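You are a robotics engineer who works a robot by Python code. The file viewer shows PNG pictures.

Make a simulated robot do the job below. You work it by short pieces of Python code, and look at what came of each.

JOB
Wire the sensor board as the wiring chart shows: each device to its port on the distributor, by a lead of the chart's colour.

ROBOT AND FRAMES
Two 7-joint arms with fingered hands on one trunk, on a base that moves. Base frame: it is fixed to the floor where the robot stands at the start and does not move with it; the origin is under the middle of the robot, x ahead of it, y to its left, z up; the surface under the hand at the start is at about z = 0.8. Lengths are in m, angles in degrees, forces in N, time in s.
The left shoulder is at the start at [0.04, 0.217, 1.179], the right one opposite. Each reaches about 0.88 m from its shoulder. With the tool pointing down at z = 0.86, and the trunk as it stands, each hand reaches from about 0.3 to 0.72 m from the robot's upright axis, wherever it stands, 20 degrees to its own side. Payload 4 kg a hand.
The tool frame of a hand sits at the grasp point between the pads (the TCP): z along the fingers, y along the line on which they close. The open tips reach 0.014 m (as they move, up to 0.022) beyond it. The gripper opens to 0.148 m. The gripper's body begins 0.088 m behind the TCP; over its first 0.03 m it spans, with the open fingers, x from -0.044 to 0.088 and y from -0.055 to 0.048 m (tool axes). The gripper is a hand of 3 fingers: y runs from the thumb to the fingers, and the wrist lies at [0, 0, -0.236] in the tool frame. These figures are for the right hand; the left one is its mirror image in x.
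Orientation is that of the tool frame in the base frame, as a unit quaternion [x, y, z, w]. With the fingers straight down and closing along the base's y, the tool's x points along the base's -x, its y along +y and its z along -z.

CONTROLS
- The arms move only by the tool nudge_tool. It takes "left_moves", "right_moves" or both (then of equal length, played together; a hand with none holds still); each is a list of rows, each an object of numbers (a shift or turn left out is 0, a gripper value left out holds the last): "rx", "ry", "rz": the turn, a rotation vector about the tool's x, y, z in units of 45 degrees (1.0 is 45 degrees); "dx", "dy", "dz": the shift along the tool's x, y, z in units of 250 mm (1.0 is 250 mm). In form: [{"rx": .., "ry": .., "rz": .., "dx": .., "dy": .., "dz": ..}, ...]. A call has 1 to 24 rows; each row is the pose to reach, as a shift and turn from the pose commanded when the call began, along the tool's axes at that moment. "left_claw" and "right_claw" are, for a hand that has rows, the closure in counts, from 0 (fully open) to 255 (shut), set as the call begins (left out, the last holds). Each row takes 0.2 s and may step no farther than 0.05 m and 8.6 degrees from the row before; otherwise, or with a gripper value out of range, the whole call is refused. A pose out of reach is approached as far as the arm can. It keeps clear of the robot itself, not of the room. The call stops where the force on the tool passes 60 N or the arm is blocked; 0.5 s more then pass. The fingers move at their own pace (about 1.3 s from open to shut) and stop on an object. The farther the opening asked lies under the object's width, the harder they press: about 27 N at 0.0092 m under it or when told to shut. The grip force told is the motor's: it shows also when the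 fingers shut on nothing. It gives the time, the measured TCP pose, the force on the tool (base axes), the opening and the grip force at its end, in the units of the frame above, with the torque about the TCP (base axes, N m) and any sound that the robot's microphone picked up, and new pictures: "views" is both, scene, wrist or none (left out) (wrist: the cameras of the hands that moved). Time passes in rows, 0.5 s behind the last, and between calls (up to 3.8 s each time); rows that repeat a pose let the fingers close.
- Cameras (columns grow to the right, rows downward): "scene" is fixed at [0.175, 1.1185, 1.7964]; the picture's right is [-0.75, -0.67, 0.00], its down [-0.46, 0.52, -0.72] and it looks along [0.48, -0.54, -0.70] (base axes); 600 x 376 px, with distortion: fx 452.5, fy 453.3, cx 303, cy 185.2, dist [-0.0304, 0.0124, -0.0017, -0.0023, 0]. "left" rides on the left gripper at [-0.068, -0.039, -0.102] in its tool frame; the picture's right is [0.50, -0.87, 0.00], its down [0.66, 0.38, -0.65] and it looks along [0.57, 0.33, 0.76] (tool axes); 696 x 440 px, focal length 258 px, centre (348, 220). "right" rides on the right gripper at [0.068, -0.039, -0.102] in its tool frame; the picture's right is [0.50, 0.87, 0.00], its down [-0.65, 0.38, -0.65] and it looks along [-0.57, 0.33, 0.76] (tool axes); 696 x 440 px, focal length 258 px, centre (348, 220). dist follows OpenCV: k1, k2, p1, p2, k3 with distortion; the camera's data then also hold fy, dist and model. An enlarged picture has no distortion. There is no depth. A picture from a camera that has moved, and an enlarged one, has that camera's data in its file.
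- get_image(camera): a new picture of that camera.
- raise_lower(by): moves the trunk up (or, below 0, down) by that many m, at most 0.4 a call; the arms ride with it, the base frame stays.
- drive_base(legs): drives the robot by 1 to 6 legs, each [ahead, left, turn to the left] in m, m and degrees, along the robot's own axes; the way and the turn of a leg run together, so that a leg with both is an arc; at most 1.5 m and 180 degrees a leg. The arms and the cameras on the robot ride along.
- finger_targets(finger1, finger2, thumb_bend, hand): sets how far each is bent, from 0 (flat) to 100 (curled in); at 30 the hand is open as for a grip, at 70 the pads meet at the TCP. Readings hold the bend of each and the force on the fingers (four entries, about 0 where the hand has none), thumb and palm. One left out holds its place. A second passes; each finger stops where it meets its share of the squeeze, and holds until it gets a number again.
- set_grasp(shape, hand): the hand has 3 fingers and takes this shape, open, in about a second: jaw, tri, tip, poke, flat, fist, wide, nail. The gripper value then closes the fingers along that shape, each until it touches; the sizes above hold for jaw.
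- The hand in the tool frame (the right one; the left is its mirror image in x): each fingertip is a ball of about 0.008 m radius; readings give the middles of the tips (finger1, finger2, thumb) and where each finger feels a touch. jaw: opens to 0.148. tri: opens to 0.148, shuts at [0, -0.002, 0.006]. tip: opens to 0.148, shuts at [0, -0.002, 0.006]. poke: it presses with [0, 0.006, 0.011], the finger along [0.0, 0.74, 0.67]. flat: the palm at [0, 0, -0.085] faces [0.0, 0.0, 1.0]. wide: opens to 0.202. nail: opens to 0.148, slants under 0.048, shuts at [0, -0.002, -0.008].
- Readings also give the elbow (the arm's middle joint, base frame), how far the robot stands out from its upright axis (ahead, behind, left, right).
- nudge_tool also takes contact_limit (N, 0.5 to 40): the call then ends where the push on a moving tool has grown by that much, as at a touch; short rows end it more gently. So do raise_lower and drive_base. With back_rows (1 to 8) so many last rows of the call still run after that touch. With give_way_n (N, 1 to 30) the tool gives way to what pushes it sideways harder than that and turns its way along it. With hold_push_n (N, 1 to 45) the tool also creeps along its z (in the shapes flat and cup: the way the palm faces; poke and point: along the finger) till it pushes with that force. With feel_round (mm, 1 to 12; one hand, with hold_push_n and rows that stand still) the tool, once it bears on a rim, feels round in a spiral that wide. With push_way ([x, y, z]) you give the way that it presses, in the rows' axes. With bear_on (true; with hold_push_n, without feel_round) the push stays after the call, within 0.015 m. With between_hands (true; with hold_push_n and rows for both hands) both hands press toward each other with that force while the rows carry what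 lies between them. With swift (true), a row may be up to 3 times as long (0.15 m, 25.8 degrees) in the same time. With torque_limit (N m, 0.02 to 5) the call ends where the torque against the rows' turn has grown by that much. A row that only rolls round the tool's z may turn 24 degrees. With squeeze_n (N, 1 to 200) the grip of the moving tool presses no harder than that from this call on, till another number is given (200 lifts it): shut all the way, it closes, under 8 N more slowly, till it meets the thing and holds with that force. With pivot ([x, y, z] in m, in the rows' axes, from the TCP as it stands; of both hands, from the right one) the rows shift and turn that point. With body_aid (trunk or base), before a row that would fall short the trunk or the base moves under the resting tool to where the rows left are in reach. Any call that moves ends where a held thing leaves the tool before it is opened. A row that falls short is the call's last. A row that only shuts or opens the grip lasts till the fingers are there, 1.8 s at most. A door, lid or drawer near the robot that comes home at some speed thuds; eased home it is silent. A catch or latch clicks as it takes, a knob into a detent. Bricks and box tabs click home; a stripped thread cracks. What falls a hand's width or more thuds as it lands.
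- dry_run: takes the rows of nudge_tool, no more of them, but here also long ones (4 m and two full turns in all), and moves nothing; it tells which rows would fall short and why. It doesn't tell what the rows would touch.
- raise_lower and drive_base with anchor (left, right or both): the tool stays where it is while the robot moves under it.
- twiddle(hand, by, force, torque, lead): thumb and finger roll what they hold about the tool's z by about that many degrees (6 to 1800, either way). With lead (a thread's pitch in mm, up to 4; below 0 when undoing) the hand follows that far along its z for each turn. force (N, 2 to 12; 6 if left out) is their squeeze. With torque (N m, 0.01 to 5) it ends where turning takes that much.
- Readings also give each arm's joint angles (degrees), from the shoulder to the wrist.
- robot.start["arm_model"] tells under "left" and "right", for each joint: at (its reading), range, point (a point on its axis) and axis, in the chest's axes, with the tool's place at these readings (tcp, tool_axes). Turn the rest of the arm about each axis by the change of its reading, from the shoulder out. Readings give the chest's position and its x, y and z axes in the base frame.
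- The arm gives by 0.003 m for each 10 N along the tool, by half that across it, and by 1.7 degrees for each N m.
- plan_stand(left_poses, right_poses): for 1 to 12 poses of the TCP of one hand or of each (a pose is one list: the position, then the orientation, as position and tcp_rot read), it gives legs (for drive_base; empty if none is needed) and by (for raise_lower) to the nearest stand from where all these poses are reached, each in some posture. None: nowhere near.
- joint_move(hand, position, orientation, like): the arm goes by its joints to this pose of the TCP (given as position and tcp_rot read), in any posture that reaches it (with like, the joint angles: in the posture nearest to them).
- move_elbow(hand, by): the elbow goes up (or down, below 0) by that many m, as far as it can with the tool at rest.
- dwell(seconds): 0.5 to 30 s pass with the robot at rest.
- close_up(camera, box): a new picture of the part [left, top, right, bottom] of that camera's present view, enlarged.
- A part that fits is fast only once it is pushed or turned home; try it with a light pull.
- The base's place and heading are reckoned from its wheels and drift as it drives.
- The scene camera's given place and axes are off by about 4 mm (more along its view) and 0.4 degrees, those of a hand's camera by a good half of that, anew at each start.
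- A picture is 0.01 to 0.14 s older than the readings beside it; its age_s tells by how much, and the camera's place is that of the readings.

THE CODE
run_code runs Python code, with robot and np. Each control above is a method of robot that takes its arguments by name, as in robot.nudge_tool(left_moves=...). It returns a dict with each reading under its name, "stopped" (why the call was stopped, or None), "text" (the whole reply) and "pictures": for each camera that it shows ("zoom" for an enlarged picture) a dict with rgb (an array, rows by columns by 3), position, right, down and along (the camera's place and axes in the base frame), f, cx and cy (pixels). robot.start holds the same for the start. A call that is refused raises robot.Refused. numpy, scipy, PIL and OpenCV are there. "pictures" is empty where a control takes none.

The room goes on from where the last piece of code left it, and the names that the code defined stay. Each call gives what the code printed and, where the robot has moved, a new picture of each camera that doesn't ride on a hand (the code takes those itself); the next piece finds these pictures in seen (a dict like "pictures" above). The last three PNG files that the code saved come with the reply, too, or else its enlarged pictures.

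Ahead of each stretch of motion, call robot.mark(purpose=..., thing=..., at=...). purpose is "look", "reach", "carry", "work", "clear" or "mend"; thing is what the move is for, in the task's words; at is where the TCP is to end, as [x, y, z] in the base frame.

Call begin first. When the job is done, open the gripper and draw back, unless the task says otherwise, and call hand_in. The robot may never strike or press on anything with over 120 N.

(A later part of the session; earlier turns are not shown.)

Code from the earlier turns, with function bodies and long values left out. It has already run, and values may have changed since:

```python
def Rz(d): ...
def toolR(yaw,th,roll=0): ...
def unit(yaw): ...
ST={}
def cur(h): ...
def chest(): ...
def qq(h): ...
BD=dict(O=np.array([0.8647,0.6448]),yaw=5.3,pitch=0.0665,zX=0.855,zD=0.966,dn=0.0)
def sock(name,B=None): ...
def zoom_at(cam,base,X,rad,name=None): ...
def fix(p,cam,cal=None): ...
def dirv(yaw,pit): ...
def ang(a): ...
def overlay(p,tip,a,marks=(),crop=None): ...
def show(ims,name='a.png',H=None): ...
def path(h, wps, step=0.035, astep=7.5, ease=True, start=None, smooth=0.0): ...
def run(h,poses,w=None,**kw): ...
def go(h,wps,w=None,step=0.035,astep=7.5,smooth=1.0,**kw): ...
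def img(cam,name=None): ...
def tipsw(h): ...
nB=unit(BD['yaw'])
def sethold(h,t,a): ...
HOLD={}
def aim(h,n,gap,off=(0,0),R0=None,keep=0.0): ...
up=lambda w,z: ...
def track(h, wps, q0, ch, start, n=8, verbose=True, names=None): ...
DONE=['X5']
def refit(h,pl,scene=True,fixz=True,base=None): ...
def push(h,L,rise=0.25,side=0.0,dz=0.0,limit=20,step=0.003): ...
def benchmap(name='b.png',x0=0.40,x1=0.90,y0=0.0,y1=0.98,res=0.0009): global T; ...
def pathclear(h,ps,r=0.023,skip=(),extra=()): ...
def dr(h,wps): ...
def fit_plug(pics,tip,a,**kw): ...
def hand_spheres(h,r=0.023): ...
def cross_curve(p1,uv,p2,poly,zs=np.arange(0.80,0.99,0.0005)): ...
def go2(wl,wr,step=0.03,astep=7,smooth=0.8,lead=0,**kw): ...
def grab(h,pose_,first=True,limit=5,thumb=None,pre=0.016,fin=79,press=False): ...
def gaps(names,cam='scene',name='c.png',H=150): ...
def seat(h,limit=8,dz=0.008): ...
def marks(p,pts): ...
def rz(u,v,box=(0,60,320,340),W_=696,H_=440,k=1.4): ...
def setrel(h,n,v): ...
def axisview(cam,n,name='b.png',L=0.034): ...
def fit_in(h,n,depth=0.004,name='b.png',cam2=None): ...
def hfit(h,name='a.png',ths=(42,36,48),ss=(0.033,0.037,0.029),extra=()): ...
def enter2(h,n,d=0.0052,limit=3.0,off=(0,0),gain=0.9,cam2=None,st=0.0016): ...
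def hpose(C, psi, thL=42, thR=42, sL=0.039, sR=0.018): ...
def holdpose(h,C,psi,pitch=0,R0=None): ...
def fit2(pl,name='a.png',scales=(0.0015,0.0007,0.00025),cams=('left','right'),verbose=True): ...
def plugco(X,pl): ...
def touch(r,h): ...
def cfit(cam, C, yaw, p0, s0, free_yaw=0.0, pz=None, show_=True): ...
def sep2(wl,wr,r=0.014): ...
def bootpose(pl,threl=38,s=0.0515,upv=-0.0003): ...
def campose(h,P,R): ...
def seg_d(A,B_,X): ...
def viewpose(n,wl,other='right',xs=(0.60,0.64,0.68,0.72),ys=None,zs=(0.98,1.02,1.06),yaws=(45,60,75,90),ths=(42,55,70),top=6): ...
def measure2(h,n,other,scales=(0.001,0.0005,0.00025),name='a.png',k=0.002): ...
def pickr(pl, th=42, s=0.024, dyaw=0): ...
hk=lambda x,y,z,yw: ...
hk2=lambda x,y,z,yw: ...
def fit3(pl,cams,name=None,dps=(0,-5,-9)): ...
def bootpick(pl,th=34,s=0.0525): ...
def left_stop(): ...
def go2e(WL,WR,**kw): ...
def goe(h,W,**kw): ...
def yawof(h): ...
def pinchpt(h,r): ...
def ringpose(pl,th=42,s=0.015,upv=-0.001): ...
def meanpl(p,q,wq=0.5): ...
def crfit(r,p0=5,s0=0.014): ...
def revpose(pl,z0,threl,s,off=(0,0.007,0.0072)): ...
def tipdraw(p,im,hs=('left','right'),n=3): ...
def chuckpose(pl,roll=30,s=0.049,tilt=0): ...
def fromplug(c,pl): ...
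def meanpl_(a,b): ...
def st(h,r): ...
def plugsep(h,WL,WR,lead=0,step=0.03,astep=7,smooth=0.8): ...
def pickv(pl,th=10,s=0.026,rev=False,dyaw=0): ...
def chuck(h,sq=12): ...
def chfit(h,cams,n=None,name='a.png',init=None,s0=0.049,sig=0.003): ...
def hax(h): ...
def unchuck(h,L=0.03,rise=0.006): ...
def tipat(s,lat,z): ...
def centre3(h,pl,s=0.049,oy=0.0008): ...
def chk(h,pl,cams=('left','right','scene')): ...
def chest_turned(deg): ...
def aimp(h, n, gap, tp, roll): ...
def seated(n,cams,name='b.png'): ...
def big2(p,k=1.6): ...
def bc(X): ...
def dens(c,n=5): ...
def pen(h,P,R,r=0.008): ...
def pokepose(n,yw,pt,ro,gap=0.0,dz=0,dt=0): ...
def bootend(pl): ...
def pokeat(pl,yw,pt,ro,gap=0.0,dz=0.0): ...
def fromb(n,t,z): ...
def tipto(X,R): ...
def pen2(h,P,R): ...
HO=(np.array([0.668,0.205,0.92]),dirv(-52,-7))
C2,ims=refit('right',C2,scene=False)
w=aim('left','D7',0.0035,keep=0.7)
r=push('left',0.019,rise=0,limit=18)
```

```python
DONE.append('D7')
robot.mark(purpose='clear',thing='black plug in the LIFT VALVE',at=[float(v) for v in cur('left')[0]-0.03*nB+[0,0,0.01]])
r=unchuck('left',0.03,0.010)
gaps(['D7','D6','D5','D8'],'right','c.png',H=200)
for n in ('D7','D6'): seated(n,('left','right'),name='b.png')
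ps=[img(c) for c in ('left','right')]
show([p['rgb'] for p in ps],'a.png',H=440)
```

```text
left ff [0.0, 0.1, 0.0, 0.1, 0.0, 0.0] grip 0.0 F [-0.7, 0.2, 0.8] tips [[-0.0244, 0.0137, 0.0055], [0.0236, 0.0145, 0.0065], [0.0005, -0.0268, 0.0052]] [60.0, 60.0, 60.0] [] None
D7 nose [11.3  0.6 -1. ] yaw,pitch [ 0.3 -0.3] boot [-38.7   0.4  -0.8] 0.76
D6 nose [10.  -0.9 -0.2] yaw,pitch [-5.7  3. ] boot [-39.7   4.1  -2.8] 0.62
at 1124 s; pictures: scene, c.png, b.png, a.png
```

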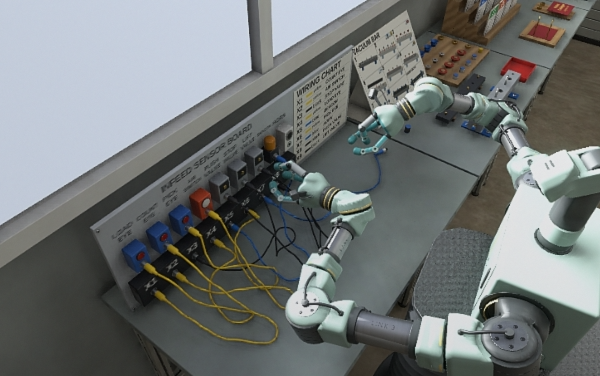

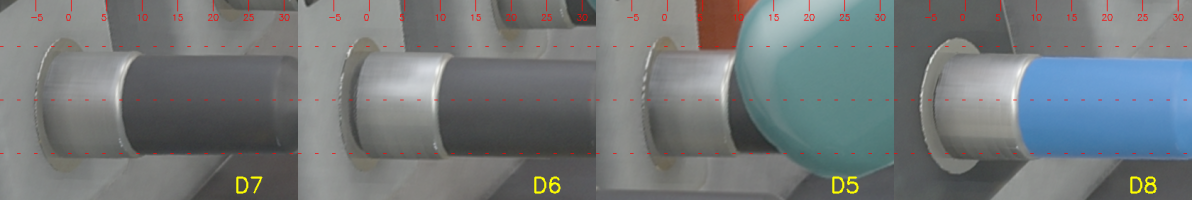

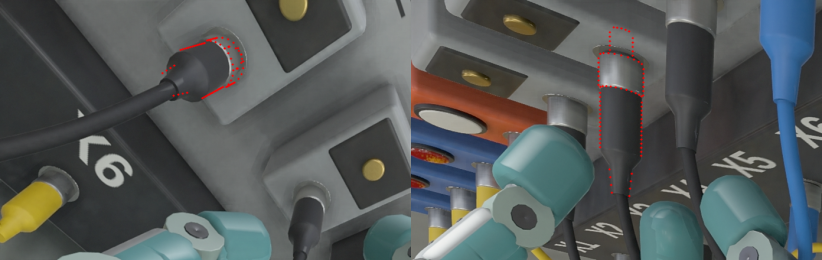

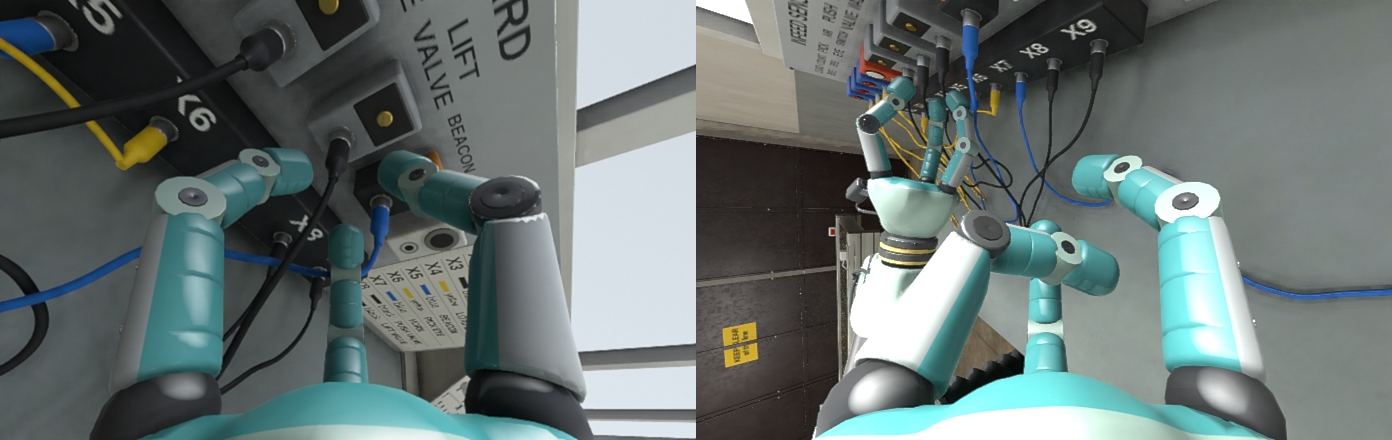

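```python
pl6=seated('D6',('left','right','scene'),name='b.png')
ims=[]
for c in ('left','right','scene'):
    base=fix(img(c),c); p=fix(zoom_at(c,base,sock('D6')-0.075*nB+[0,0,-0.03],0.09),c); ims.append(p)
show([p['rgb'] for p in ims],'a.png',H=420); Z6=ims; print([p['rgb'].shape for p in ims])
```

```text
D6 nose [ 9.5 -0.7 -0.3] yaw,pitch [-2.3  1.8] boot [-40.5   1.3  -1.8] 0.82
[(440, 696, 3), (440, 696, 3), (377, 600, 3)]
at 1124 s; pictures: b.png, a.png
```

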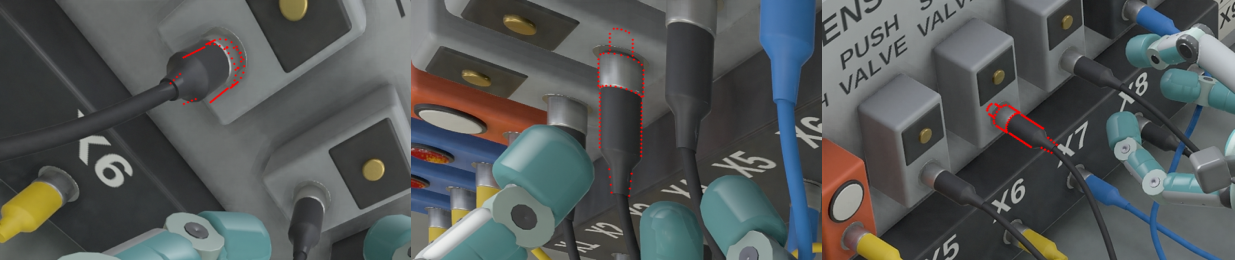

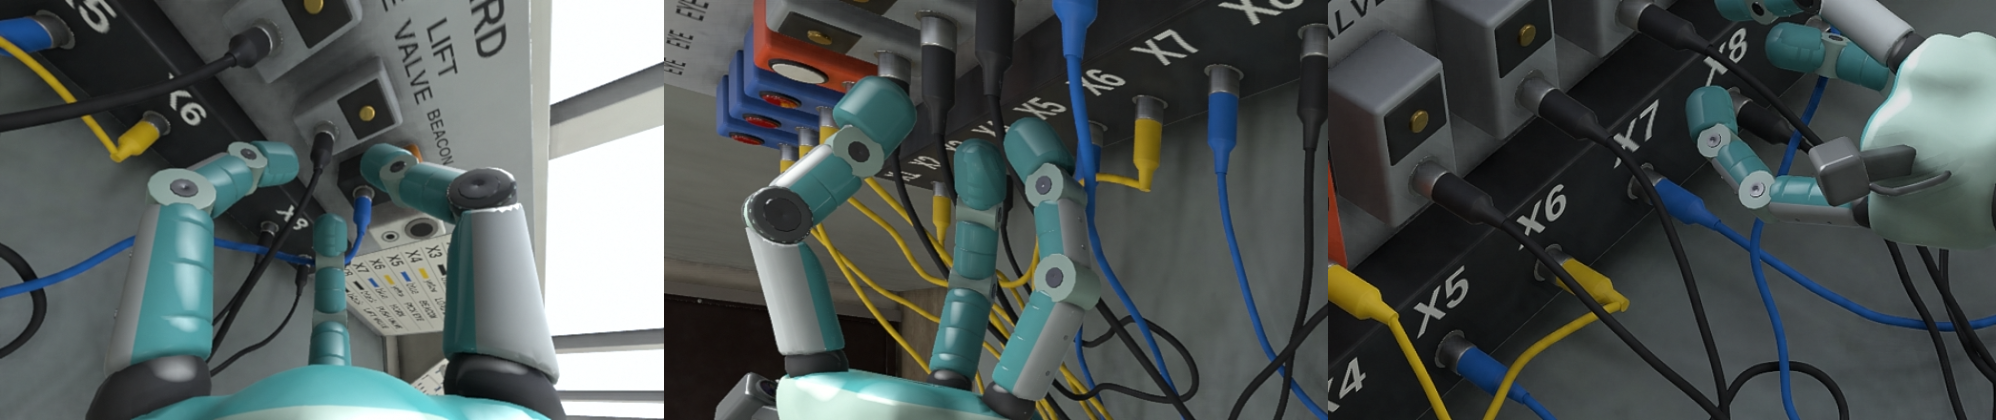

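```python
pL,pR,pS=Z6
polyS=[((x-1328)*377/420,y*377/420) for x,y in [(1605,125),(1618,137),(1640,165),(1665,205),(1690,255),(1710,320),(1720,390)]]
for uv in [(228,60),(190,78),(140,92),(80,108),(2,122)]:
    d,X=cross_curve(pL,np.array(uv)*440/420,pS,polyS); print(round(d,1),np.round(1000*Rz(-BD['yaw'])@(X-sock('D6')),0))
gaps(['D7','D6','D5'],'scene','c.png',H=200)
print(seated('D7',('left','right','scene'),name=None))
for nm,c,r_ in hand_spheres('left',0.027): print(nm,np.round(c*1000),round(r_*1000))
```

```text
0.5 [-58.   4.   2.]
0.5 [-73.   6.  -7.]
0.3 [-88.  11. -15.]
0.3 [-101.   16.  -24.]
0.3 [-113.   22.  -33.]
D7 nose [11.   0.6 -1. ] yaw,pitch [ 0.4 -0.2] boot [-39.    0.3  -0.8] 0.90
(array([0.8764, 0.5082, 0.9692]), array([ 0.9958,  0.0912, -0.0028]))
f10 [-23.  13.   6.] 9
f10 [-29.  16.  -6.] 10
f11 [-34.  19. -18.] 10
f11 [-40.  23. -32.] 10
f12 [-46.  26. -45.] 10
f12 [-39.  22. -68.] 10
f20 [23. 13.  6.] 9
f20 [29. 16. -6.] 10
f21 [ 34.  19. -18.] 10
f21 [ 40.  23. -32.] 10
f22 [ 46.  26. -45.] 10
f22 [ 39.  22. -68.] 10
th0 [ -0. -27.   6.] 9
th0 [ -0. -33.  -6.] 10
th1 [ -0. -39. -18.] 10
th1 [ -0. -46. -32.] 10
th2 [ -0. -53. -45.] 10
th2 [ -0. -45. -68.] 10
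palm [   0.    0. -115.] 50
wrist [   0.    0. -170.] 42
wrist2 [   0.    0. -236.] 60
cam [ -73.  -42. -109.] 17
at 1124 s; pictures: c.png
```

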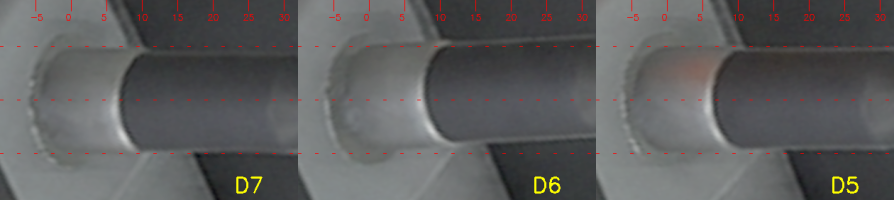

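```python
PL,RL=cur('left')
cp=chuckpose((pl6[0],dirv(BD['yaw']-1,1)),15,s=0.0505,tilt=5)
print(cp[0],plugco(cp[0]+cp[1]@[0,0,0.006],pl6))
WL=[(PL-0.004*nB+[0,0,0.034],RL),(cp[0]-0.028*nB+[0,0,0.042],cp[1]),(cp[0]-0.016*nB+[0,0,0.006],cp[1]),cp]
ps=path('left',WL,0.025,7,smooth=0.8); print(len(ps),pathclear('left',ps,r=0.027))
dr('left',WL); track('left',WL,qq('left'),chest(),cur('left'))
cord6=np.array([sock('D6')+Rz(BD['yaw'])@np.array(v)/1000 for v in [(-47,2,-1),(-58,4,0),(-73,6,-7),(-88,11,-15),(-101,16,-24),(-113,22,-33),(-130,30,-50)]])
Q=np.vstack([np.linspace(cord6[i],cord6[i+1],6) for i in range(len(cord6)-1)])
print([int(1000*min(np.linalg.norm(Q-(P+R@c),axis=1).min()-r_-0.0025 for _,c,r_ in hand_spheres('left',0.027))) for P,R in ps])
```

```text
[0.813  0.5687 0.9695] [50.5, -1.1, 0.7]
8 [('f20-plugD6', 7), ('th0-plugD6', 9), ('f10-plugD6', 11), ('f10-plugD7', 17)]
every row is in reach
   0 [77, 11, -78, 105, 29, -100, -72] err 0.000 margin 34 el [0.47 0.74 0.99]
   1 [81, 22, -85, 110, 25, -93, -82] err 0.000 margin 34 el [0.44 0.81 1.01]
   2 [78, 21, -88, 106, 19, -89, -81] err 0.000 margin 34 el [0.44 0.8  0.99]
   3 [78, 21, -89, 102, 17, -85, -81] err 0.000 margin 38 el [0.45 0.8  0.99]
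[33, 35, 29, 23, 22, 12, 11, 13]
at 1124 s; pictures: scene
```

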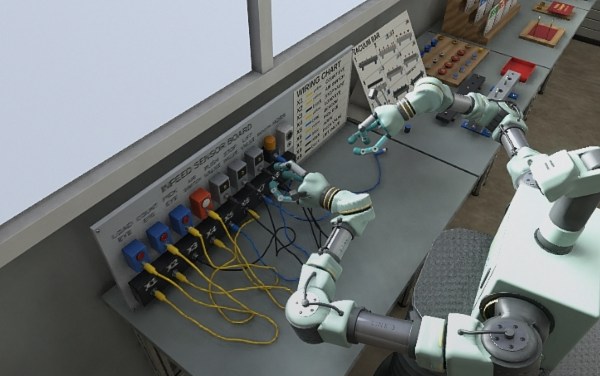

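```python
robot.mark(purpose='mend',thing='black plug standing proud in the STOP VALVE',at=[float(v) for v in cp[0]])
r=run('left',ps)
print('centre',plugco(tipsw('left').mean(0),pl6))
pl6b=chk('left',pl6)
```

```text
left t=1126.0 stop: None P [0.8147 0.5696 0.9719] yaw/pit -10.1 39.2 F [0.9, -0.3, -0.4] w 0.0386 grip 0.1 ff [0.1, 0.0, 0.0, 0.1, 0.1, 0.0] q [79, 20, -89, 103, 18, -86, -81] el [0.4462, 0.802, 0.998]
   ! left joints allow a turn about the tool's z of: [150.0, -190.0]
centre [49.0, -0.1, 2.7]
plug [0.869  0.5737 0.9696] [3.  1.5] score 1.01 centre [48.7, -0.9, 2.8]
at 1126 s; pictures: scene, a.png
```

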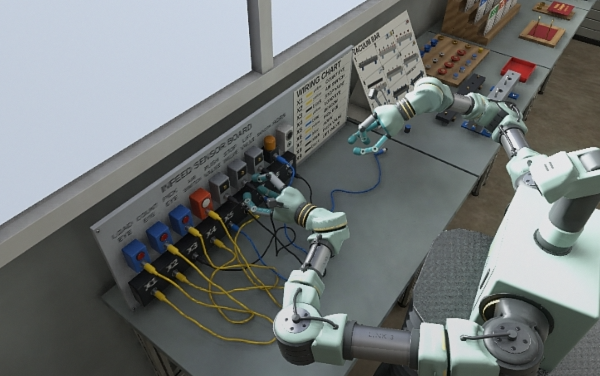

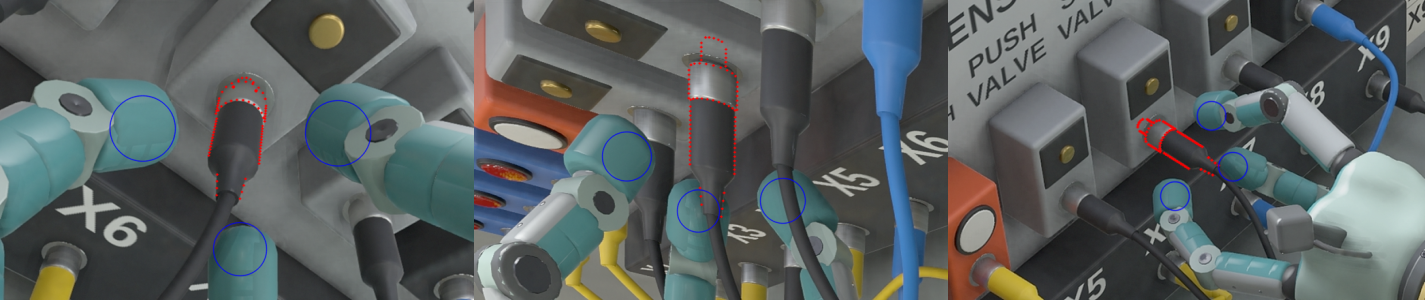

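```python
centre3('left',pl6b,s=0.0492,oy=0.0)
ok=chuck('left'); print(ok)
gaps(['D7','D6'],'right','c.png',H=200)
print(np.round(1000*Rz(-BD['yaw'])@(tipsw('left').mean(0)-sock('D6')),1))
pl2=chk('left',pl6b)
```

```text
shift [-0.4  0.9 -2.8]
left t=1126.9 stop: None P [0.8139 0.5693 0.9676] yaw/pit -10.1 39.2 F [-0.3, -0.3, -0.1] w 0.0386 grip 0.0 ff [0.0, 0.1, 0.0, 0.0, 0.1, 0.0] q [79, 21, -89, 103, 18, -86, -81] el [0.4477, 0.8036, 0.9923]
   ! left joints allow a turn about the tool's z of: [150.0, -190.0]
centre [49.7, -1.2, -1.5]
left ff [3.8, 3.4, 0.1, 0.1, 3.6, 0.0] grip 8.5 F [0.6, 1.0, 0.7] tips [[-0.0084, 0.0042, 0.0058], [0.0076, 0.0043, 0.0066], [-0.0004, -0.0097, 0.0048]] [69.0, 70.0, 68.0] ['left_touch: [[-0.0034, 0.0027, 0.0072], [0.002, 0.002, 0.0056], [-0.0012, -0.0049, 0.0079]]'] None
False
[-40.5   0.6  -2.7]
plug [0.869  0.5738 0.9697] [5.6 2.6] score 0.89 centre [49.7, 0.7, 0.0]
at 1129 s; pictures: scene, c.png, a.png
```

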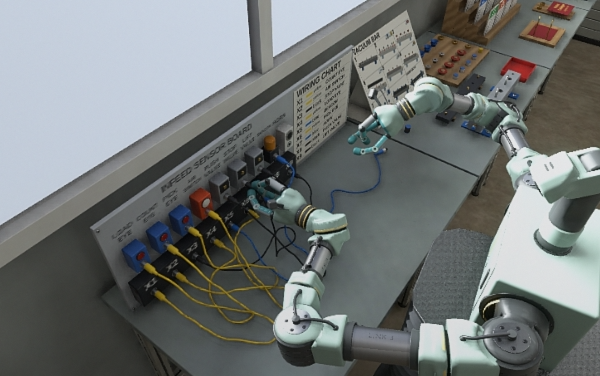

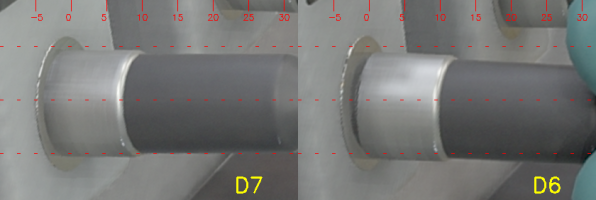

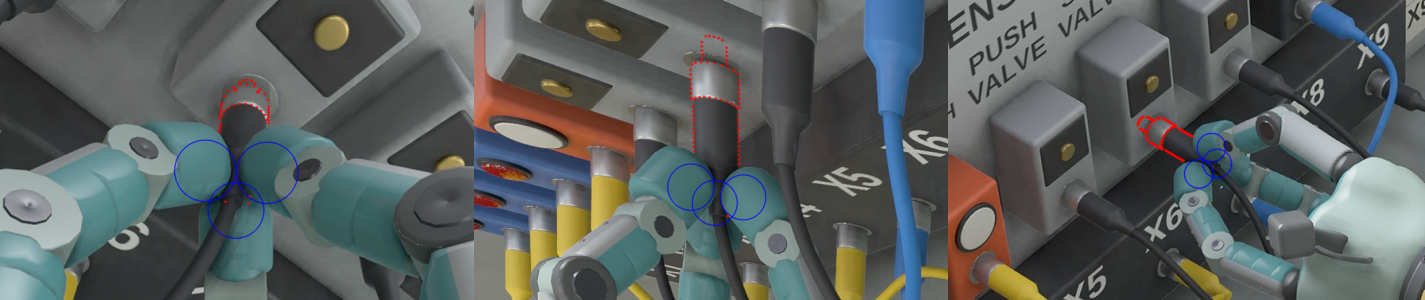

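```python
r=push('left',0.011,rise=0,dz=0.0015,limit=18,step=0.0022)
gaps(['D7','D6'],'right','c.png',H=200); gaps(['D7','D6','D5'],'scene','b.png',H=200)
```

```text
left t=1130.7 stop: stopped in row 5 (left hand): the force on the tool changed by as much as was asked; the commanded pose now lies on the row's line, as far along as the tool got P [0.8155 0.5693 0.9694] yaw/pit -10.1 39.1 F [-5.9, 0.6, 0.0] w 0.0048 grip 12.1 ff [14.8, 10.2, 0.1, 0.1, 12.1, 0.0] q [79, 20, -89, 103, 18, -86, -81] el [0.4457, 0.8013, 0.9947]
   ! left_touch: [[-0.0057, 0.0023, 0.0111], [0.0032, 0.0026, 0.0074], [-0.0005, -0.0036, 0.0071]]
   ! left joints allow a turn about the tool's z of: [150.0, -190.0]
   ! stopped in row 5 (left hand): the force on the tool changed by as much as was asked; the commanded pose now lies on the row's line, as far along as the tool got
   F(n,t,z) [-5.8  1.1  0. ] [[-0.008, 0.0049, 0.0058], [0.0079, 0.0035, 0.0058]]
at 1131 s; pictures: scene, c.png, b.png
```

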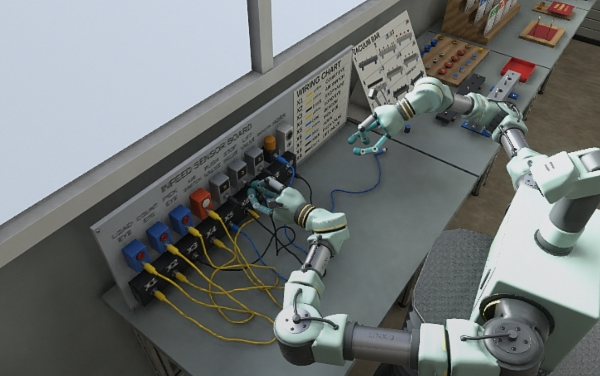

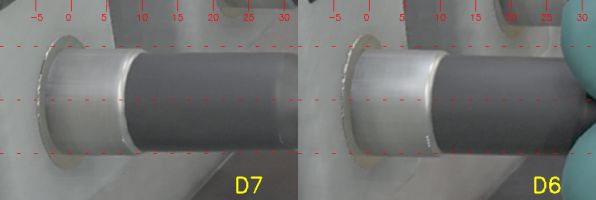

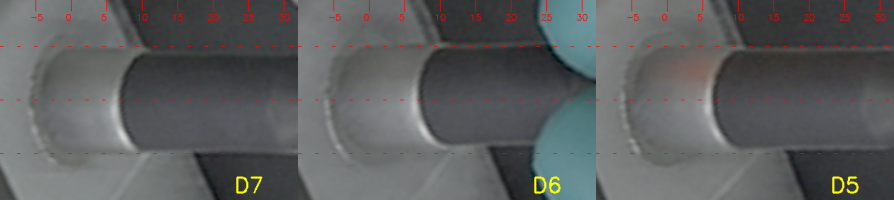

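```python
robot.mark(purpose='clear',thing='black plug in the STOP VALVE',at=[float(v) for v in cur('left')[0]-0.03*nB+[0,0,0.012]])
r=unchuck('left',0.03,0.012)
gaps(['D7','D6','D5'],'right','c.png',H=200)
benchmap('b.png',0.50,0.90,-0.10,0.60,res=0.0008)
```

```text
left ff [0.1, 0.0, 0.0, 0.0, 0.1, 0.1] grip 0.0 F [0.1, 0.4, 0.0] tips [[-0.023, 0.0145, 0.0058], [0.0227, 0.0132, 0.0055], [0.0006, -0.0271, 0.0056]] [60.0, 60.0, 60.0] [] None
at 1132 s; pictures: scene, c.png, b.png
```

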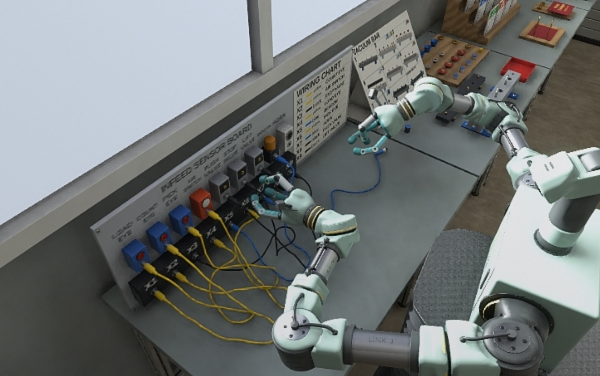

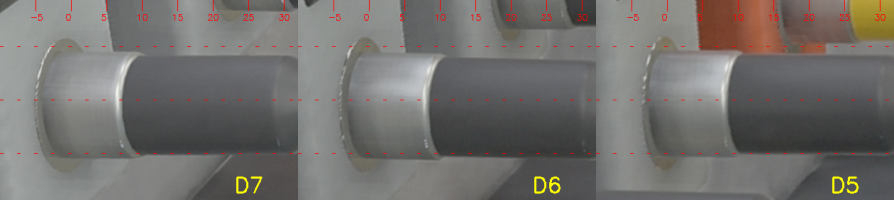

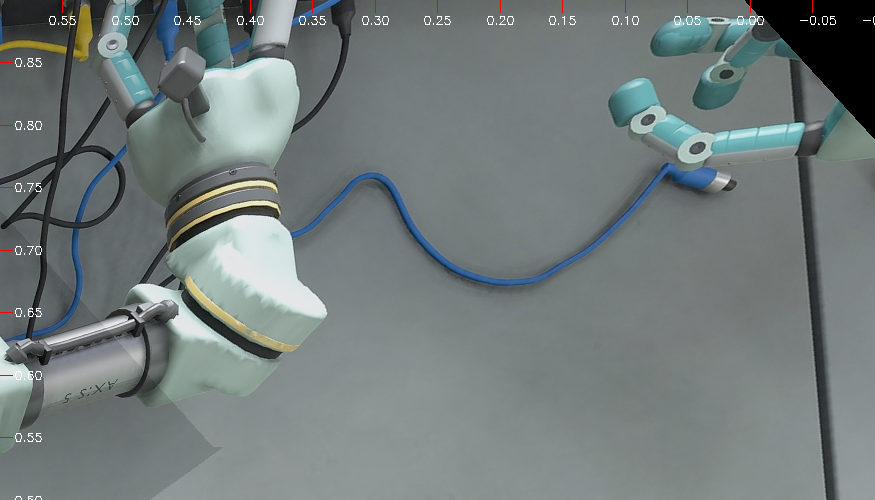

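```python
PL,RL=cur('left'); PR,RR=cur('right')
gp=pickv(C2,35,s=0.023,rev=True); hv=up(gp,0.04)
WR=[(np.array([0.75,0.10,0.93]),toolR(68,43)),hv]
sb=(np.array([0.585,0.325,0.99]),toolR(-48,83)@Rz(0))
WL=[(PL-0.02*nB+[0,0,0.04],RL),(np.array([0.68,0.48,1.03]),toolR(-20,85)@Rz(8)),sb]
go2(WL,WR,test=True)
dr('left',WL); dr('right',WR+[gp])
track('left',WL,qq('left'),chest(),cur('left')); track('right',WR+[gp],qq('right'),chest(),cur('right'))
print(ST['right_fingertips'])
```

```text
rows 13 hands apart 0.237 [('f20-plugD6', 21), ('f10-plugD6', 26), ('f20-plugD7', 68), ('f10-plugD7', 104)] [('f21-bench', 52), ('f11-bench', 52), ('cam-plate', 126), ('f10-dev9', 160)]
every row is in reach
every row is in reach
   0 [81, 23, -83, 115, 29, -98, -82] err 0.000 margin 29 el [0.44 0.81 1.01]
   1 [82, 27, -83, 132, 29, -84, -83] err 0.000 margin 12 el [0.43 0.84 1.02]
   2 [77, 16, -87, 134, 23, -66, -86] err 0.000 margin 9 el [0.46 0.77 0.98]
   0 [65, 76, -49, 86, -93, 90, -74] err 0.000 margin 29 el [ 0.43 -0.11  1.03]
   1 [65, 73, -56, 72, -99, 99, -95] err 0.000 margin 60 el [ 0.44 -0.1   1.02]
   2 [59, 72, -55, 71, -96, 93, -96] err 0.000 margin 66 el [ 0.44 -0.1   1.01]
[[0.0212, 0.0124, 0.005], [-0.0206, 0.0119, 0.0052], [0.0, 0.0272, -0.0327]]
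at 1132 s; pictures: scene
```

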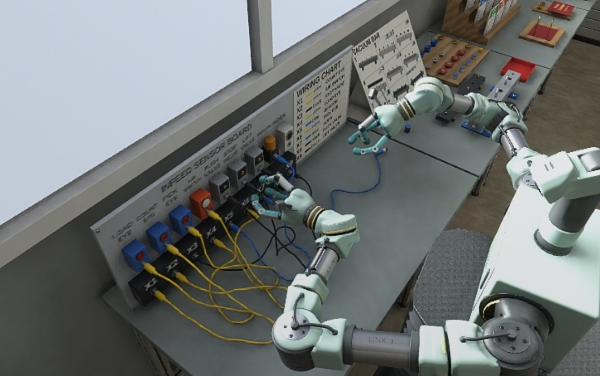

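```python
sb=(np.array([0.60,0.315,0.995]),toolR(-48,83)@Rz(0))
WL=[(PL-0.02*nB+[0,0,0.04],RL),(np.array([0.69,0.47,1.03]),toolR(-20,85)@Rz(8)),sb]
robot.mark(purpose='reach',thing='free plug of the blue lead from X7',at=[float(v) for v in gp[0]])
r=go2(WL,WR)
C2,ims=refit('right',C2,scene=False)
p=fix(img('right'),'right')
show(ims+[tipdraw(p,p['rgb'].copy(),hs=('right',))],'a.png',H=360)
```

```text
rows 13 hands apart 0.237 [('f20-plugD6', 21), ('f10-plugD6', 26), ('f20-plugD7', 65), ('f10-plugD7', 96)] [('f21-bench', 52), ('f11-bench', 52), ('cam-plate', 126), ('f10-dev9', 160)]
left t=1135.2 stop: None P [0.599  0.3158 0.9928] yaw/pit -48.0 37.8 F [0.5, -0.3, 0.6] w 0.0382 grip 0.1 ff [0.1, 0.0, 0.0, 0.0, 0.1, 0.0] q [78, 14, -86, 131, 24, -65, -87] el [0.4661, 0.7641, 0.991]
right t=1135.2 stop: None P [0.7572 0.0433 0.8583] yaw/pit 74.2 -9.7 F [0.5, 0.1, -0.5] w 0.0318 grip 0.0 ff [0.1, 0.0, 0.1, 0.1, 0.0, 0.1] q [64, 74, -54, 72, -99, 98, -95] el [0.4396, -0.1042, 1.0222]
   ! left joints allow a turn about the tool's z of: [180.0, -160.0]
   ! right joints allow a turn about the tool's z of: [270.0, -70.0]
plug [0.7506 0.0178 0.8074] yaw -106.0 score 0.43 moved [ 0.8 -1.3  0. ]
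at 1135 s; pictures: scene, a.png
```

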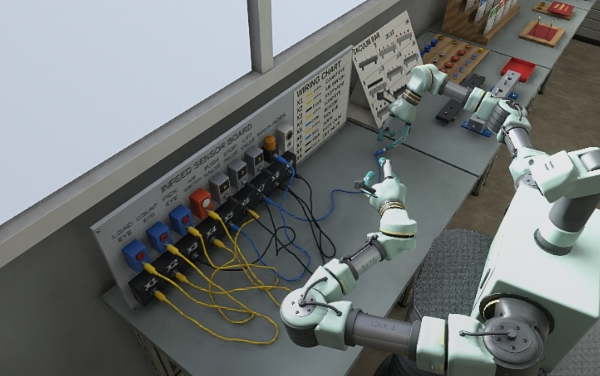

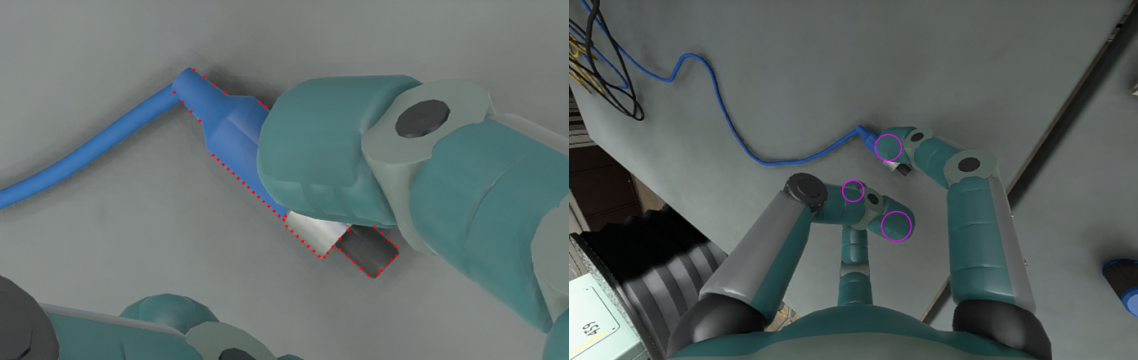

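```python
gp=pickv(C2,35,s=0.023,rev=True)
r=go('right',[up(gp,0.009)],step=0.016)
print([plugco(t,C2) for t in tipsw('right')[:2]])
ok=grab('right',gp,first=False,fin=81,limit=4); print(ok)
p=fix(zoom_at('right',fix(img('right'),'right'),C2[0]-0.028*C2[1],0.04),'right')
show([tipdraw(p,overlay(p,*C2),hs=('right',))],'a.png',H=360)
print([plugco(t,C2) for t in tipsw('right')[:2]])
```

```text
right t=1136.1 stop: None P [0.7576 0.0439 0.8276] yaw/pit 74.2 -9.7 F [0.6, 0.4, -0.1] w 0.0319 grip 0.1 ff [0.1, 0.0, 0.1, 0.1, 0.0, 0.0] q [59, 73, -54, 72, -96, 94, -95] el [0.4386, -0.1009, 1.0137]
   ! right joints allow a turn about the tool's z of: [270.0, -70.0]
[[19.8, 20.8, 9.0], [20.2, -21.0, 9.1]]
right t=1137.5 stop: stopped in row 4 (right hand): the force on the tool changed by as much as was asked; the commanded pose now lies on the row's line, as far along as the tool got P [0.7572 0.0426 0.8225] yaw/pit 74.2 -10.4 F [-0.4, 0.9, 4.5] w 0.0317 grip 1.7 ff [1.9, 2.5, 0.0, 0.0, 0.1, 0.0] q [59, 73, -54, 72, -96, 93, -95] el [0.4352, -0.1002, 1.0095]
   ! right_touch: [[0.0178, 0.0171, 0.015], [-0.018, 0.0177, 0.0145], -]
   ! right joints allow a turn about the tool's z of: [270.0, -70.0]
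   ! stopped in row 4 (right hand): the force on the tool changed by as much as was asked; the commanded pose now lies on the row's line, as far along as the tool got
   err [-0.5 -0.4  4.6] [[0.0206, 0.0121, 0.0068], [-0.0213, 0.0148, 0.005], [0.0, 0.0272, -0.0327]] [0.8101 0.8099 0.834 ]
right t=1138.9 P [0.7568 0.0431 0.821 ] F [0.1, 0.2, 0.1] ff [2.6, 2.4, 0.0, 0.1, 0.0, 0.0] grip 2.6 tips [[0.0132, 0.0045, 0.0093], [-0.0136, 0.003, 0.0094], [0.0, 0.0272, -0.0327]] [66.0, 65.0, 97.0] z [0.8108 0.8115 0.8326] ['right_touch: [[0.0076, 0.0036, 0.0103], [-0.0083, 0.0036, 0.0106], -]']
right t=1139.9 P [0.7569 0.0431 0.8209] F [-0.7, 0.0, -0.7] ff [5.7, 5.3, 0.0, 0.0, 0.0, 0.0] grip 5.2 tips [[0.0121, 0.0033, 0.0074], [-0.0142, 0.0023, 0.0088], [0.0, 0.0272, -0.0327]] [67.0, 66.0, 100.0] z [0.8129 0.8123 0.8325] ['right_touch: [[0.0066, 0.0038, 0.0093], [-0.0081, 0.004, 0.0093], -]']
True
[[27.5, 11.2, 5.5], [29.1, -15.1, 4.9]]
at 1140 s; pictures: scene, a.png
```

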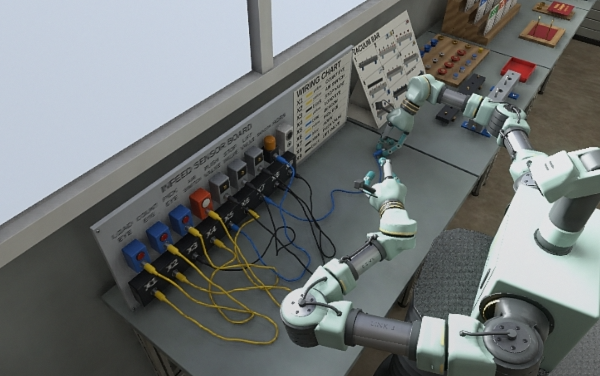

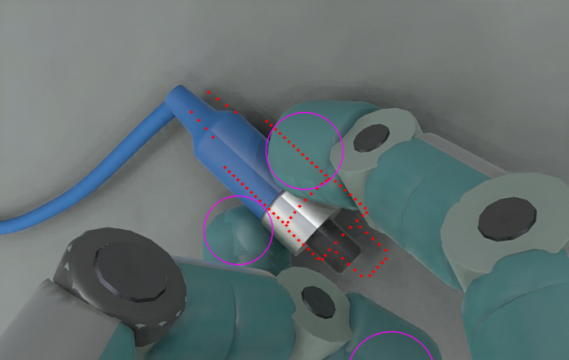

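```python
C=tipsw('right')[:2].mean(0)
pl,im,pz=cfit('right',C,-106,0,0.027)
pz2=fix(zoom_at('left',fix(img('left'),'left'),C,0.04),'left'); pz3=fix(zoom_at('scene',fix(img('scene'),'scene'),C,0.04),'scene')
t,a,s=fit_plug([pz,pz2,pz3],*pl,flat=False,scales=(0.0012,0.0006,0.00025)); print(t,ang(a),s,plugco(C,(t,a)))
show([tipdraw(p,overlay(p,t,a),hs=('right',)) for p in (pz,pz2,pz3)],'a.png',H=300)
```

```text
right plug [0.7507 0.0225 0.8112] [-106.5   -1.1] score 0.39 C at [23.8, -1.0, 1.0]
[0.7481 0.0237 0.8071] (np.float64(-106.99141988763927), np.float64(-0.46730408759280523)) 1.0555854315871256 [23.4, 1.6, 5.3]
at 1140 s; pictures: a.png
```

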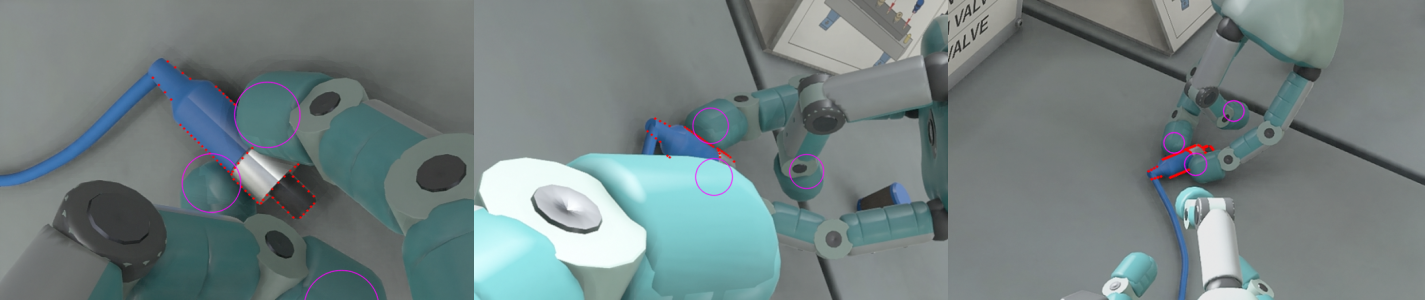

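```python
seat('right',limit=7)
C=tipsw('right')[:2].mean(0); print(C,ST['right_finger forces'])
pl,im,pz=cfit('right',C,-106.5,0,0.023); sethold('right',*pl)
show([tipdraw(pz,im,hs=('right',))],'a.png',H=300)
print(HO)
```

```text
right t=1141.1 stop: None P [0.7563 0.0429 0.8173] yaw/pit 74.1 -10.3 F [-1.4, -1.0, 5.5] w 0.0346 grip 7.1 ff [7.1, 7.6, 0.0, 0.0, 0.1, 0.0] q [58, 73, -54, 72, -96, 93, -95] el [0.4358, -0.1001, 1.0097]
   ! right_touch: [[0.0071, 0.0022, 0.0077], [-0.0083, 0.0031, 0.0101], -]
   ! right joints allow a turn about the tool's z of: [270.0, -70.0]
    [[0.0113, 0.0011, 0.007], [-0.0128, 0.0016, 0.0081]] [0.811  0.8097]
[0.7565 0.0462 0.8103] [7.1, 7.6, 0.0, 0.0, 0.1, 0.0]
right plug [0.7503 0.0227 0.8089] [-107.    -1.2] score 0.40 C at [24.2, -0.9, 0.9]
(array([0.668, 0.205, 0.92 ]), array([ 0.6111, -0.7821, -0.1219]))
at 1141 s; pictures: scene, a.png
```

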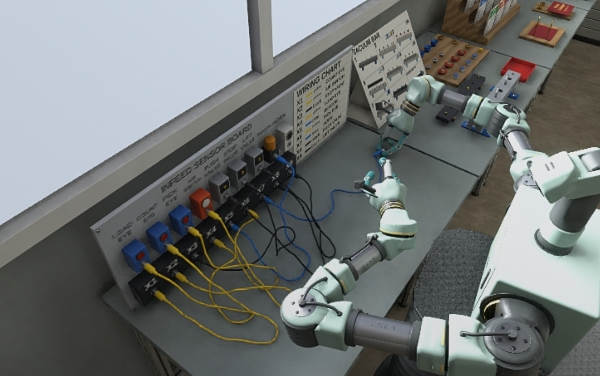

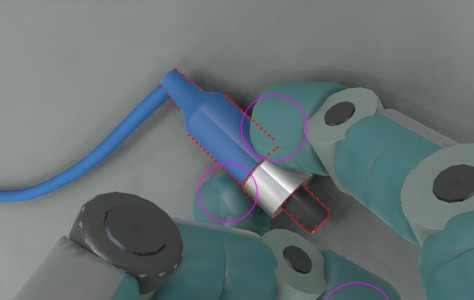

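```python
PR,RR=cur('right')
ho=holdpose('right',np.array([0.685,0.175,0.92]),-57,-7)
mid=holdpose('right',np.array([0.725,0.08,0.895]),-85,-5)
W=[(PR+[0,0.002,0.012],RR),(PR+[-0.003,0.012,0.04],RR),mid,ho]
dr('right',W); track('right',W,qq('right'),chest(),cur('right'))
robot.mark(purpose='carry',thing='free plug of the blue lead, to the hand-over',at=[float(v) for v in ho[0]])
r=go('right',W,step=0.025,astep=6,smooth=0.8)
st('right',r)
C=tipsw('right')[:2].mean(0); Rm=cur('right')[1]; a0=Rm@HOLD['right'][1]
pl,im,pz=cfit('right',C,ang(a0)[0],ang(a0)[1],0.024)
ps=[fix(img(c),c) for c in ('left','right')]
show([tipdraw(pz,im,hs=('right',))]+[p['rgb'] for p in ps],'a.png',H=360)
```

```text
every row is in reach
   0 [60, 72, -54, 72, -98, 94, -95] err 0.000 margin 66 el [ 0.44 -0.1   1.01]
   1 [63, 73, -54, 75, -100, 97, -92] err 0.000 margin 64 el [ 0.44 -0.1   1.02]
   2 [73, 69, -59, 72, -102, 117, -114] err 0.000 margin 47 el [ 0.47 -0.09  1.03]
   3 [81, 60, -66, 78, -104, 131, -131] err 0.000 margin 33 el [ 0.51 -0.04  1.04]
right t=1144.0 stop: None P [0.6746 0.1924 0.9253] yaw/pit 124.0 -4.5 F [-0.1, -0.6, -0.7] w 0.0344 grip 5.7 ff [5.8, 5.3, 0.0, 0.1, 0.0, 0.0] q [80, 61, -65, 79, -103, 130, -130] el [0.5066, -0.044, 1.0424]
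   ! right_touch: [[0.007, 0.003, 0.0087], [-0.0083, 0.0029, 0.01], -]
   ! right joints allow a turn about the tool's z of: [320.0, -40.0]
right ff [5.8, 5.3, 0.0, 0.1, 0.0, 0.0] grip 5.7 F [-0.1, -0.6, -0.7] tips [[0.0132, 0.0022, 0.0076], [-0.0129, 0.0027, 0.0075], [0.0, 0.0272, -0.0327]] [67.0, 66.0, 100.0] ['right_touch: [[0.007, 0.003, 0.0087], [-0.0083, 0.0029, 0.01], -]'] None
right plug [0.6862 0.1761 0.9143] [-56.5  -7.4] score 0.48 C at [23.3, -0.5, 0.7]
at 1144 s; pictures: scene, a.png
```

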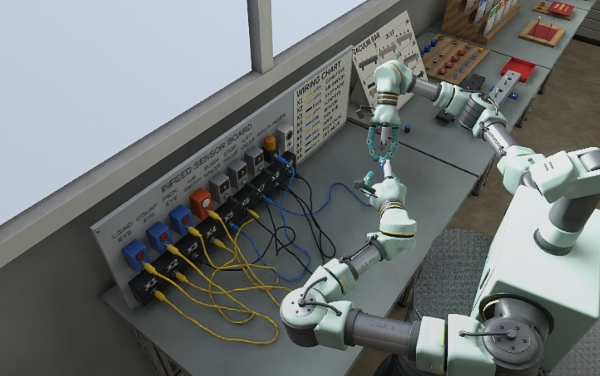

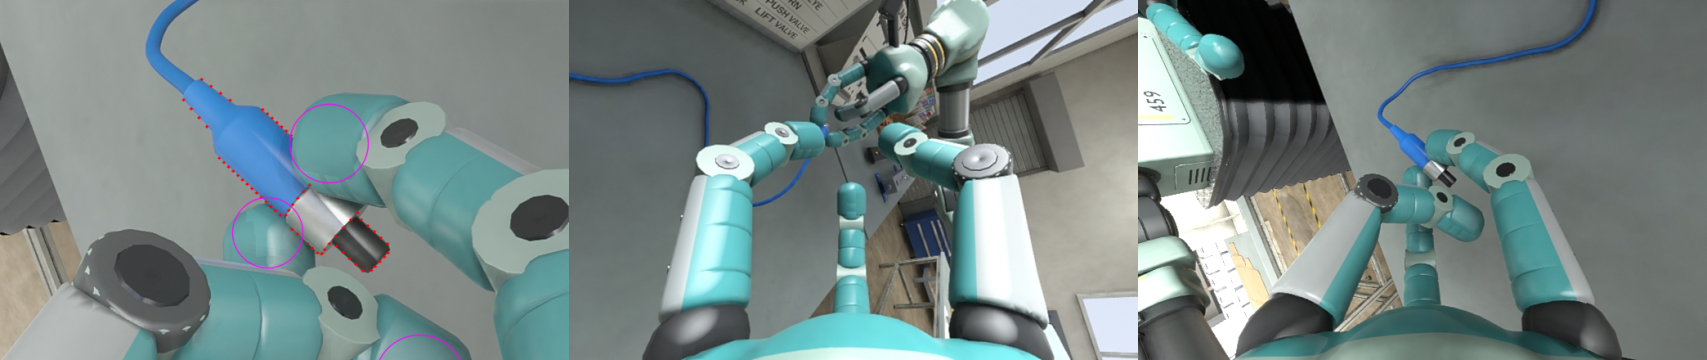

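```python
sethold('right',*pl)
X=pl[0]-0.08*pl[1]+[0,0,-0.04]
ZC=[fix(zoom_at(c,fix(img(c),c),X,0.075),c) for c in ('left','right','scene')]
show([overlay(p,*pl) for p in ZC],'a.png',H=440); print([p['rgb'].shape for p in ZC])
```

```text
[(440, 696, 3), (440, 696, 3), (377, 600, 3)]
at 1144 s; pictures: none, as the robot has not moved
```

```python
show([overlay(p,*pl) for p in ZC],'b.png',H=400)
```

```text
at 1144 s; pictures: b.png
```

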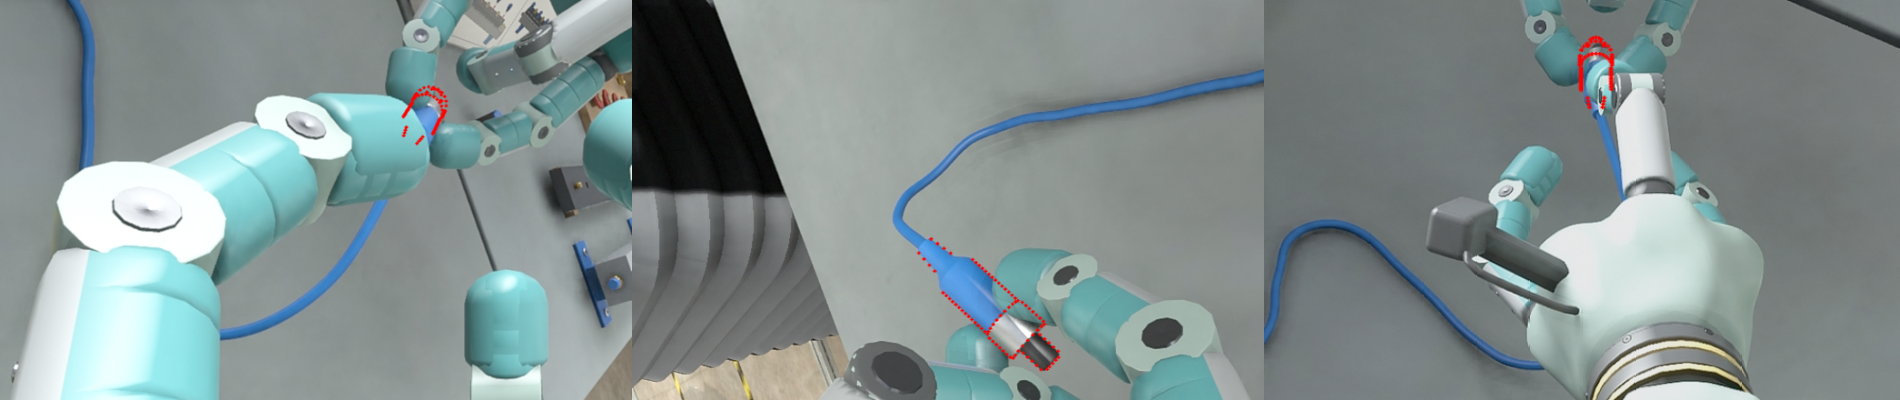

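```python
pL,pR,pS=ZC
polyR=[((x-632)*1.1,y*1.1) for x,y in [(926,247),(908,234),(899,218),(905,198),(918,186),(938,172),(955,150),(985,131),(1030,119),(1080,111),(1150,93),(1262,76)]]
cord=[]
for uv in [(381,203),(368,228),(345,265),(315,297),(275,322),(225,335)]:
    d,X=cross_curve(pL,np.array(uv)*1.1,pR,polyR); print('L',round(d,1),plugco(X,pl)); cord.append(X)
for uv in [(1603,120),(1608,140),(1613,160),(1618,185)]:
    d,X=cross_curve(pS,np.array([uv[0]-1264,uv[1]])*377/400,pR,polyR); print('S',round(d,1),plugco(X,pl))
```

```text
L 2.4 [73.1, -12.8, -18.4]
L 2.8 [78.0, -18.1, -27.1]
L 0.3 [85.2, -25.5, -41.7]
L 0.2 [99.2, -26.7, -52.1]
L 0.3 [108.8, -25.2, -66.4]
L 0.7 [113.2, -19.6, -84.6]
S 2.2 [57.9, -4.0, -5.3]
S 0.3 [67.0, -6.9, -10.0]
S 0.3 [73.4, -10.0, -16.4]
S 0.3 [81.4, -13.3, -24.5]
at 1144 s; pictures: none, as the robot has not moved
```

```python
cordC=np.array([fromplug(pl,*v) if False else pl[0]-v[0]/1000*pl[1]+v[1]/1000*unit(ang(pl[1])[0]+90)+v[2]/1000*np.cross(pl[1],unit(ang(pl[1])[0]+90)) for v in [(57,0,0),(67,-5,-8),(73.4,-10,-16.4),(80,-16,-26),(87,-24,-41),(99,-26.7,-52),(109,-25,-66),(113,-20,-85)]])
print(plugco(cordC[3],pl))
Q=np.vstack([np.linspace(cordC[i],cordC[i+1],6) for i in range(len(cordC)-1)])
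cp=chuckpose(pl,-26,s=0.0495)
W=[(cp[0]-0.06*pl[1]+[0,0,0.03],cp[1]),(cp[0]-0.022*pl[1]+[0,0,0.004],cp[1]),cp]
ps=path('left',W,0.02,7,smooth=0.8); print(len(ps),pathclear('left',ps,r=0.027))
print([int(1000*min(np.linalg.norm(Q-(P+R@c),axis=1).min()-r_-0.0025 for _,c,r_ in hand_spheres('left',0.027))) for P,R in ps])
PR,RR=cur('right')
print([int(1000*min(np.linalg.norm((P+R@c)-(PR+RR@c2))-r_-r2 for _,c,r_ in hand_spheres('left',0.027) for _,c2,r2 in hand_spheres('right',0.013))) for P,R in ps])
dr('left',W); track('left',W,qq('left'),chest(),cur('left'))
```

```text
[80.0, -16.0, -26.0]
9 [('f12-bench', 73), ('palm-bench', 86)]
[89, 78, 65, 49, 33, 19, 11, 13, 15]
[114, 103, 90, 77, 63, 49, 37, 23, 15]
every row is in reach
   0 [70, 11, -83, 117, 24, -44, -83] err 0.000 margin 15 el [0.46 0.74 0.94]
   1 [67, 6, -84, 108, 19, -39, -85] err 0.000 margin 28 el [0.46 0.71 0.92]
   2 [67, 3, -84, 103, 18, -36, -86] err 0.000 margin 26 el [0.47 0.69 0.92]
at 1144 s; pictures: scene
```

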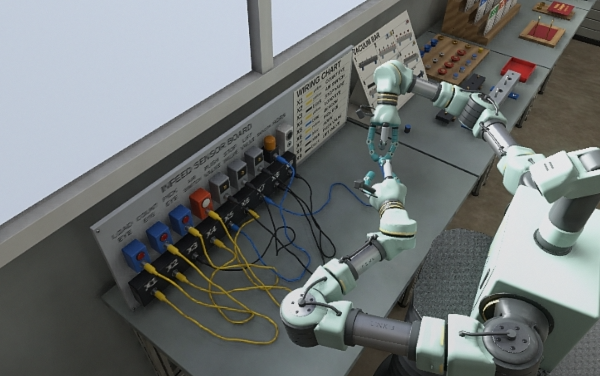

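```python
for roll in (-10,-16,-22):
    cp=chuckpose(pl,roll,s=0.0495)
    W=[(cp[0]-0.06*pl[1]+[0,0,0.03],cp[1]),(cp[0]-0.022*pl[1]+[0,0,0.004],cp[1]),cp]
    ps=path('left',W,0.02,7,smooth=0.8)
    print(roll,[int(1000*min(np.linalg.norm(Q-(P+R@c),axis=1).min()-r_-0.0025 for _,c,r_ in hand_spheres('left',0.027))) for P,R in ps], int(1000*min(np.linalg.norm(Q[8:]-(cp[0]+cp[1]@c),axis=1).min()-r_-0.0025 for _,c,r_ in hand_spheres('left',0.010))))
    track('left',W,qq('left'),chest(),cur('left'))
```

```text
-10 [87, 70, 54, 38, 22, 9, 8, 11] 1
   0 [74, 11, -87, 117, 19, -42, -90] err 0.000 margin 15 el [0.47 0.74 0.97]
   1 [71, 6, -88, 108, 14, -38, -92] err 0.000 margin 28 el [0.47 0.71 0.94]
   2 [70, 3, -88, 103, 13, -36, -93] err 0.000 margin 26 el [0.47 0.69 0.94]
-16 [87, 71, 56, 38, 23, 12, 11, 13] 2
   0 [73, 11, -85, 117, 21, -43, -87] err 0.000 margin 15 el [0.47 0.74 0.96]
   1 [69, 6, -87, 108, 16, -38, -90] err 0.000 margin 28 el [0.47 0.71 0.93]
   2 [69, 3, -87, 103, 15, -36, -90] err 0.000 margin 26 el [0.47 0.69 0.93]
-22 [88, 73, 56, 38, 22, 12, 12, 14] 3
   0 [71, 11, -84, 117, 23, -43, -85] err 0.000 margin 15 el [0.46 0.74 0.95]
   1 [68, 6, -85, 108, 18, -38, -87] err 0.000 margin 28 el [0.47 0.71 0.93]
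   2 [68, 3, -85, 103, 17, -36, -88] err 0.000 margin 26 el [0.47 0.69 0.92]
at 1144 s; pictures: none, as the robot has not moved
```

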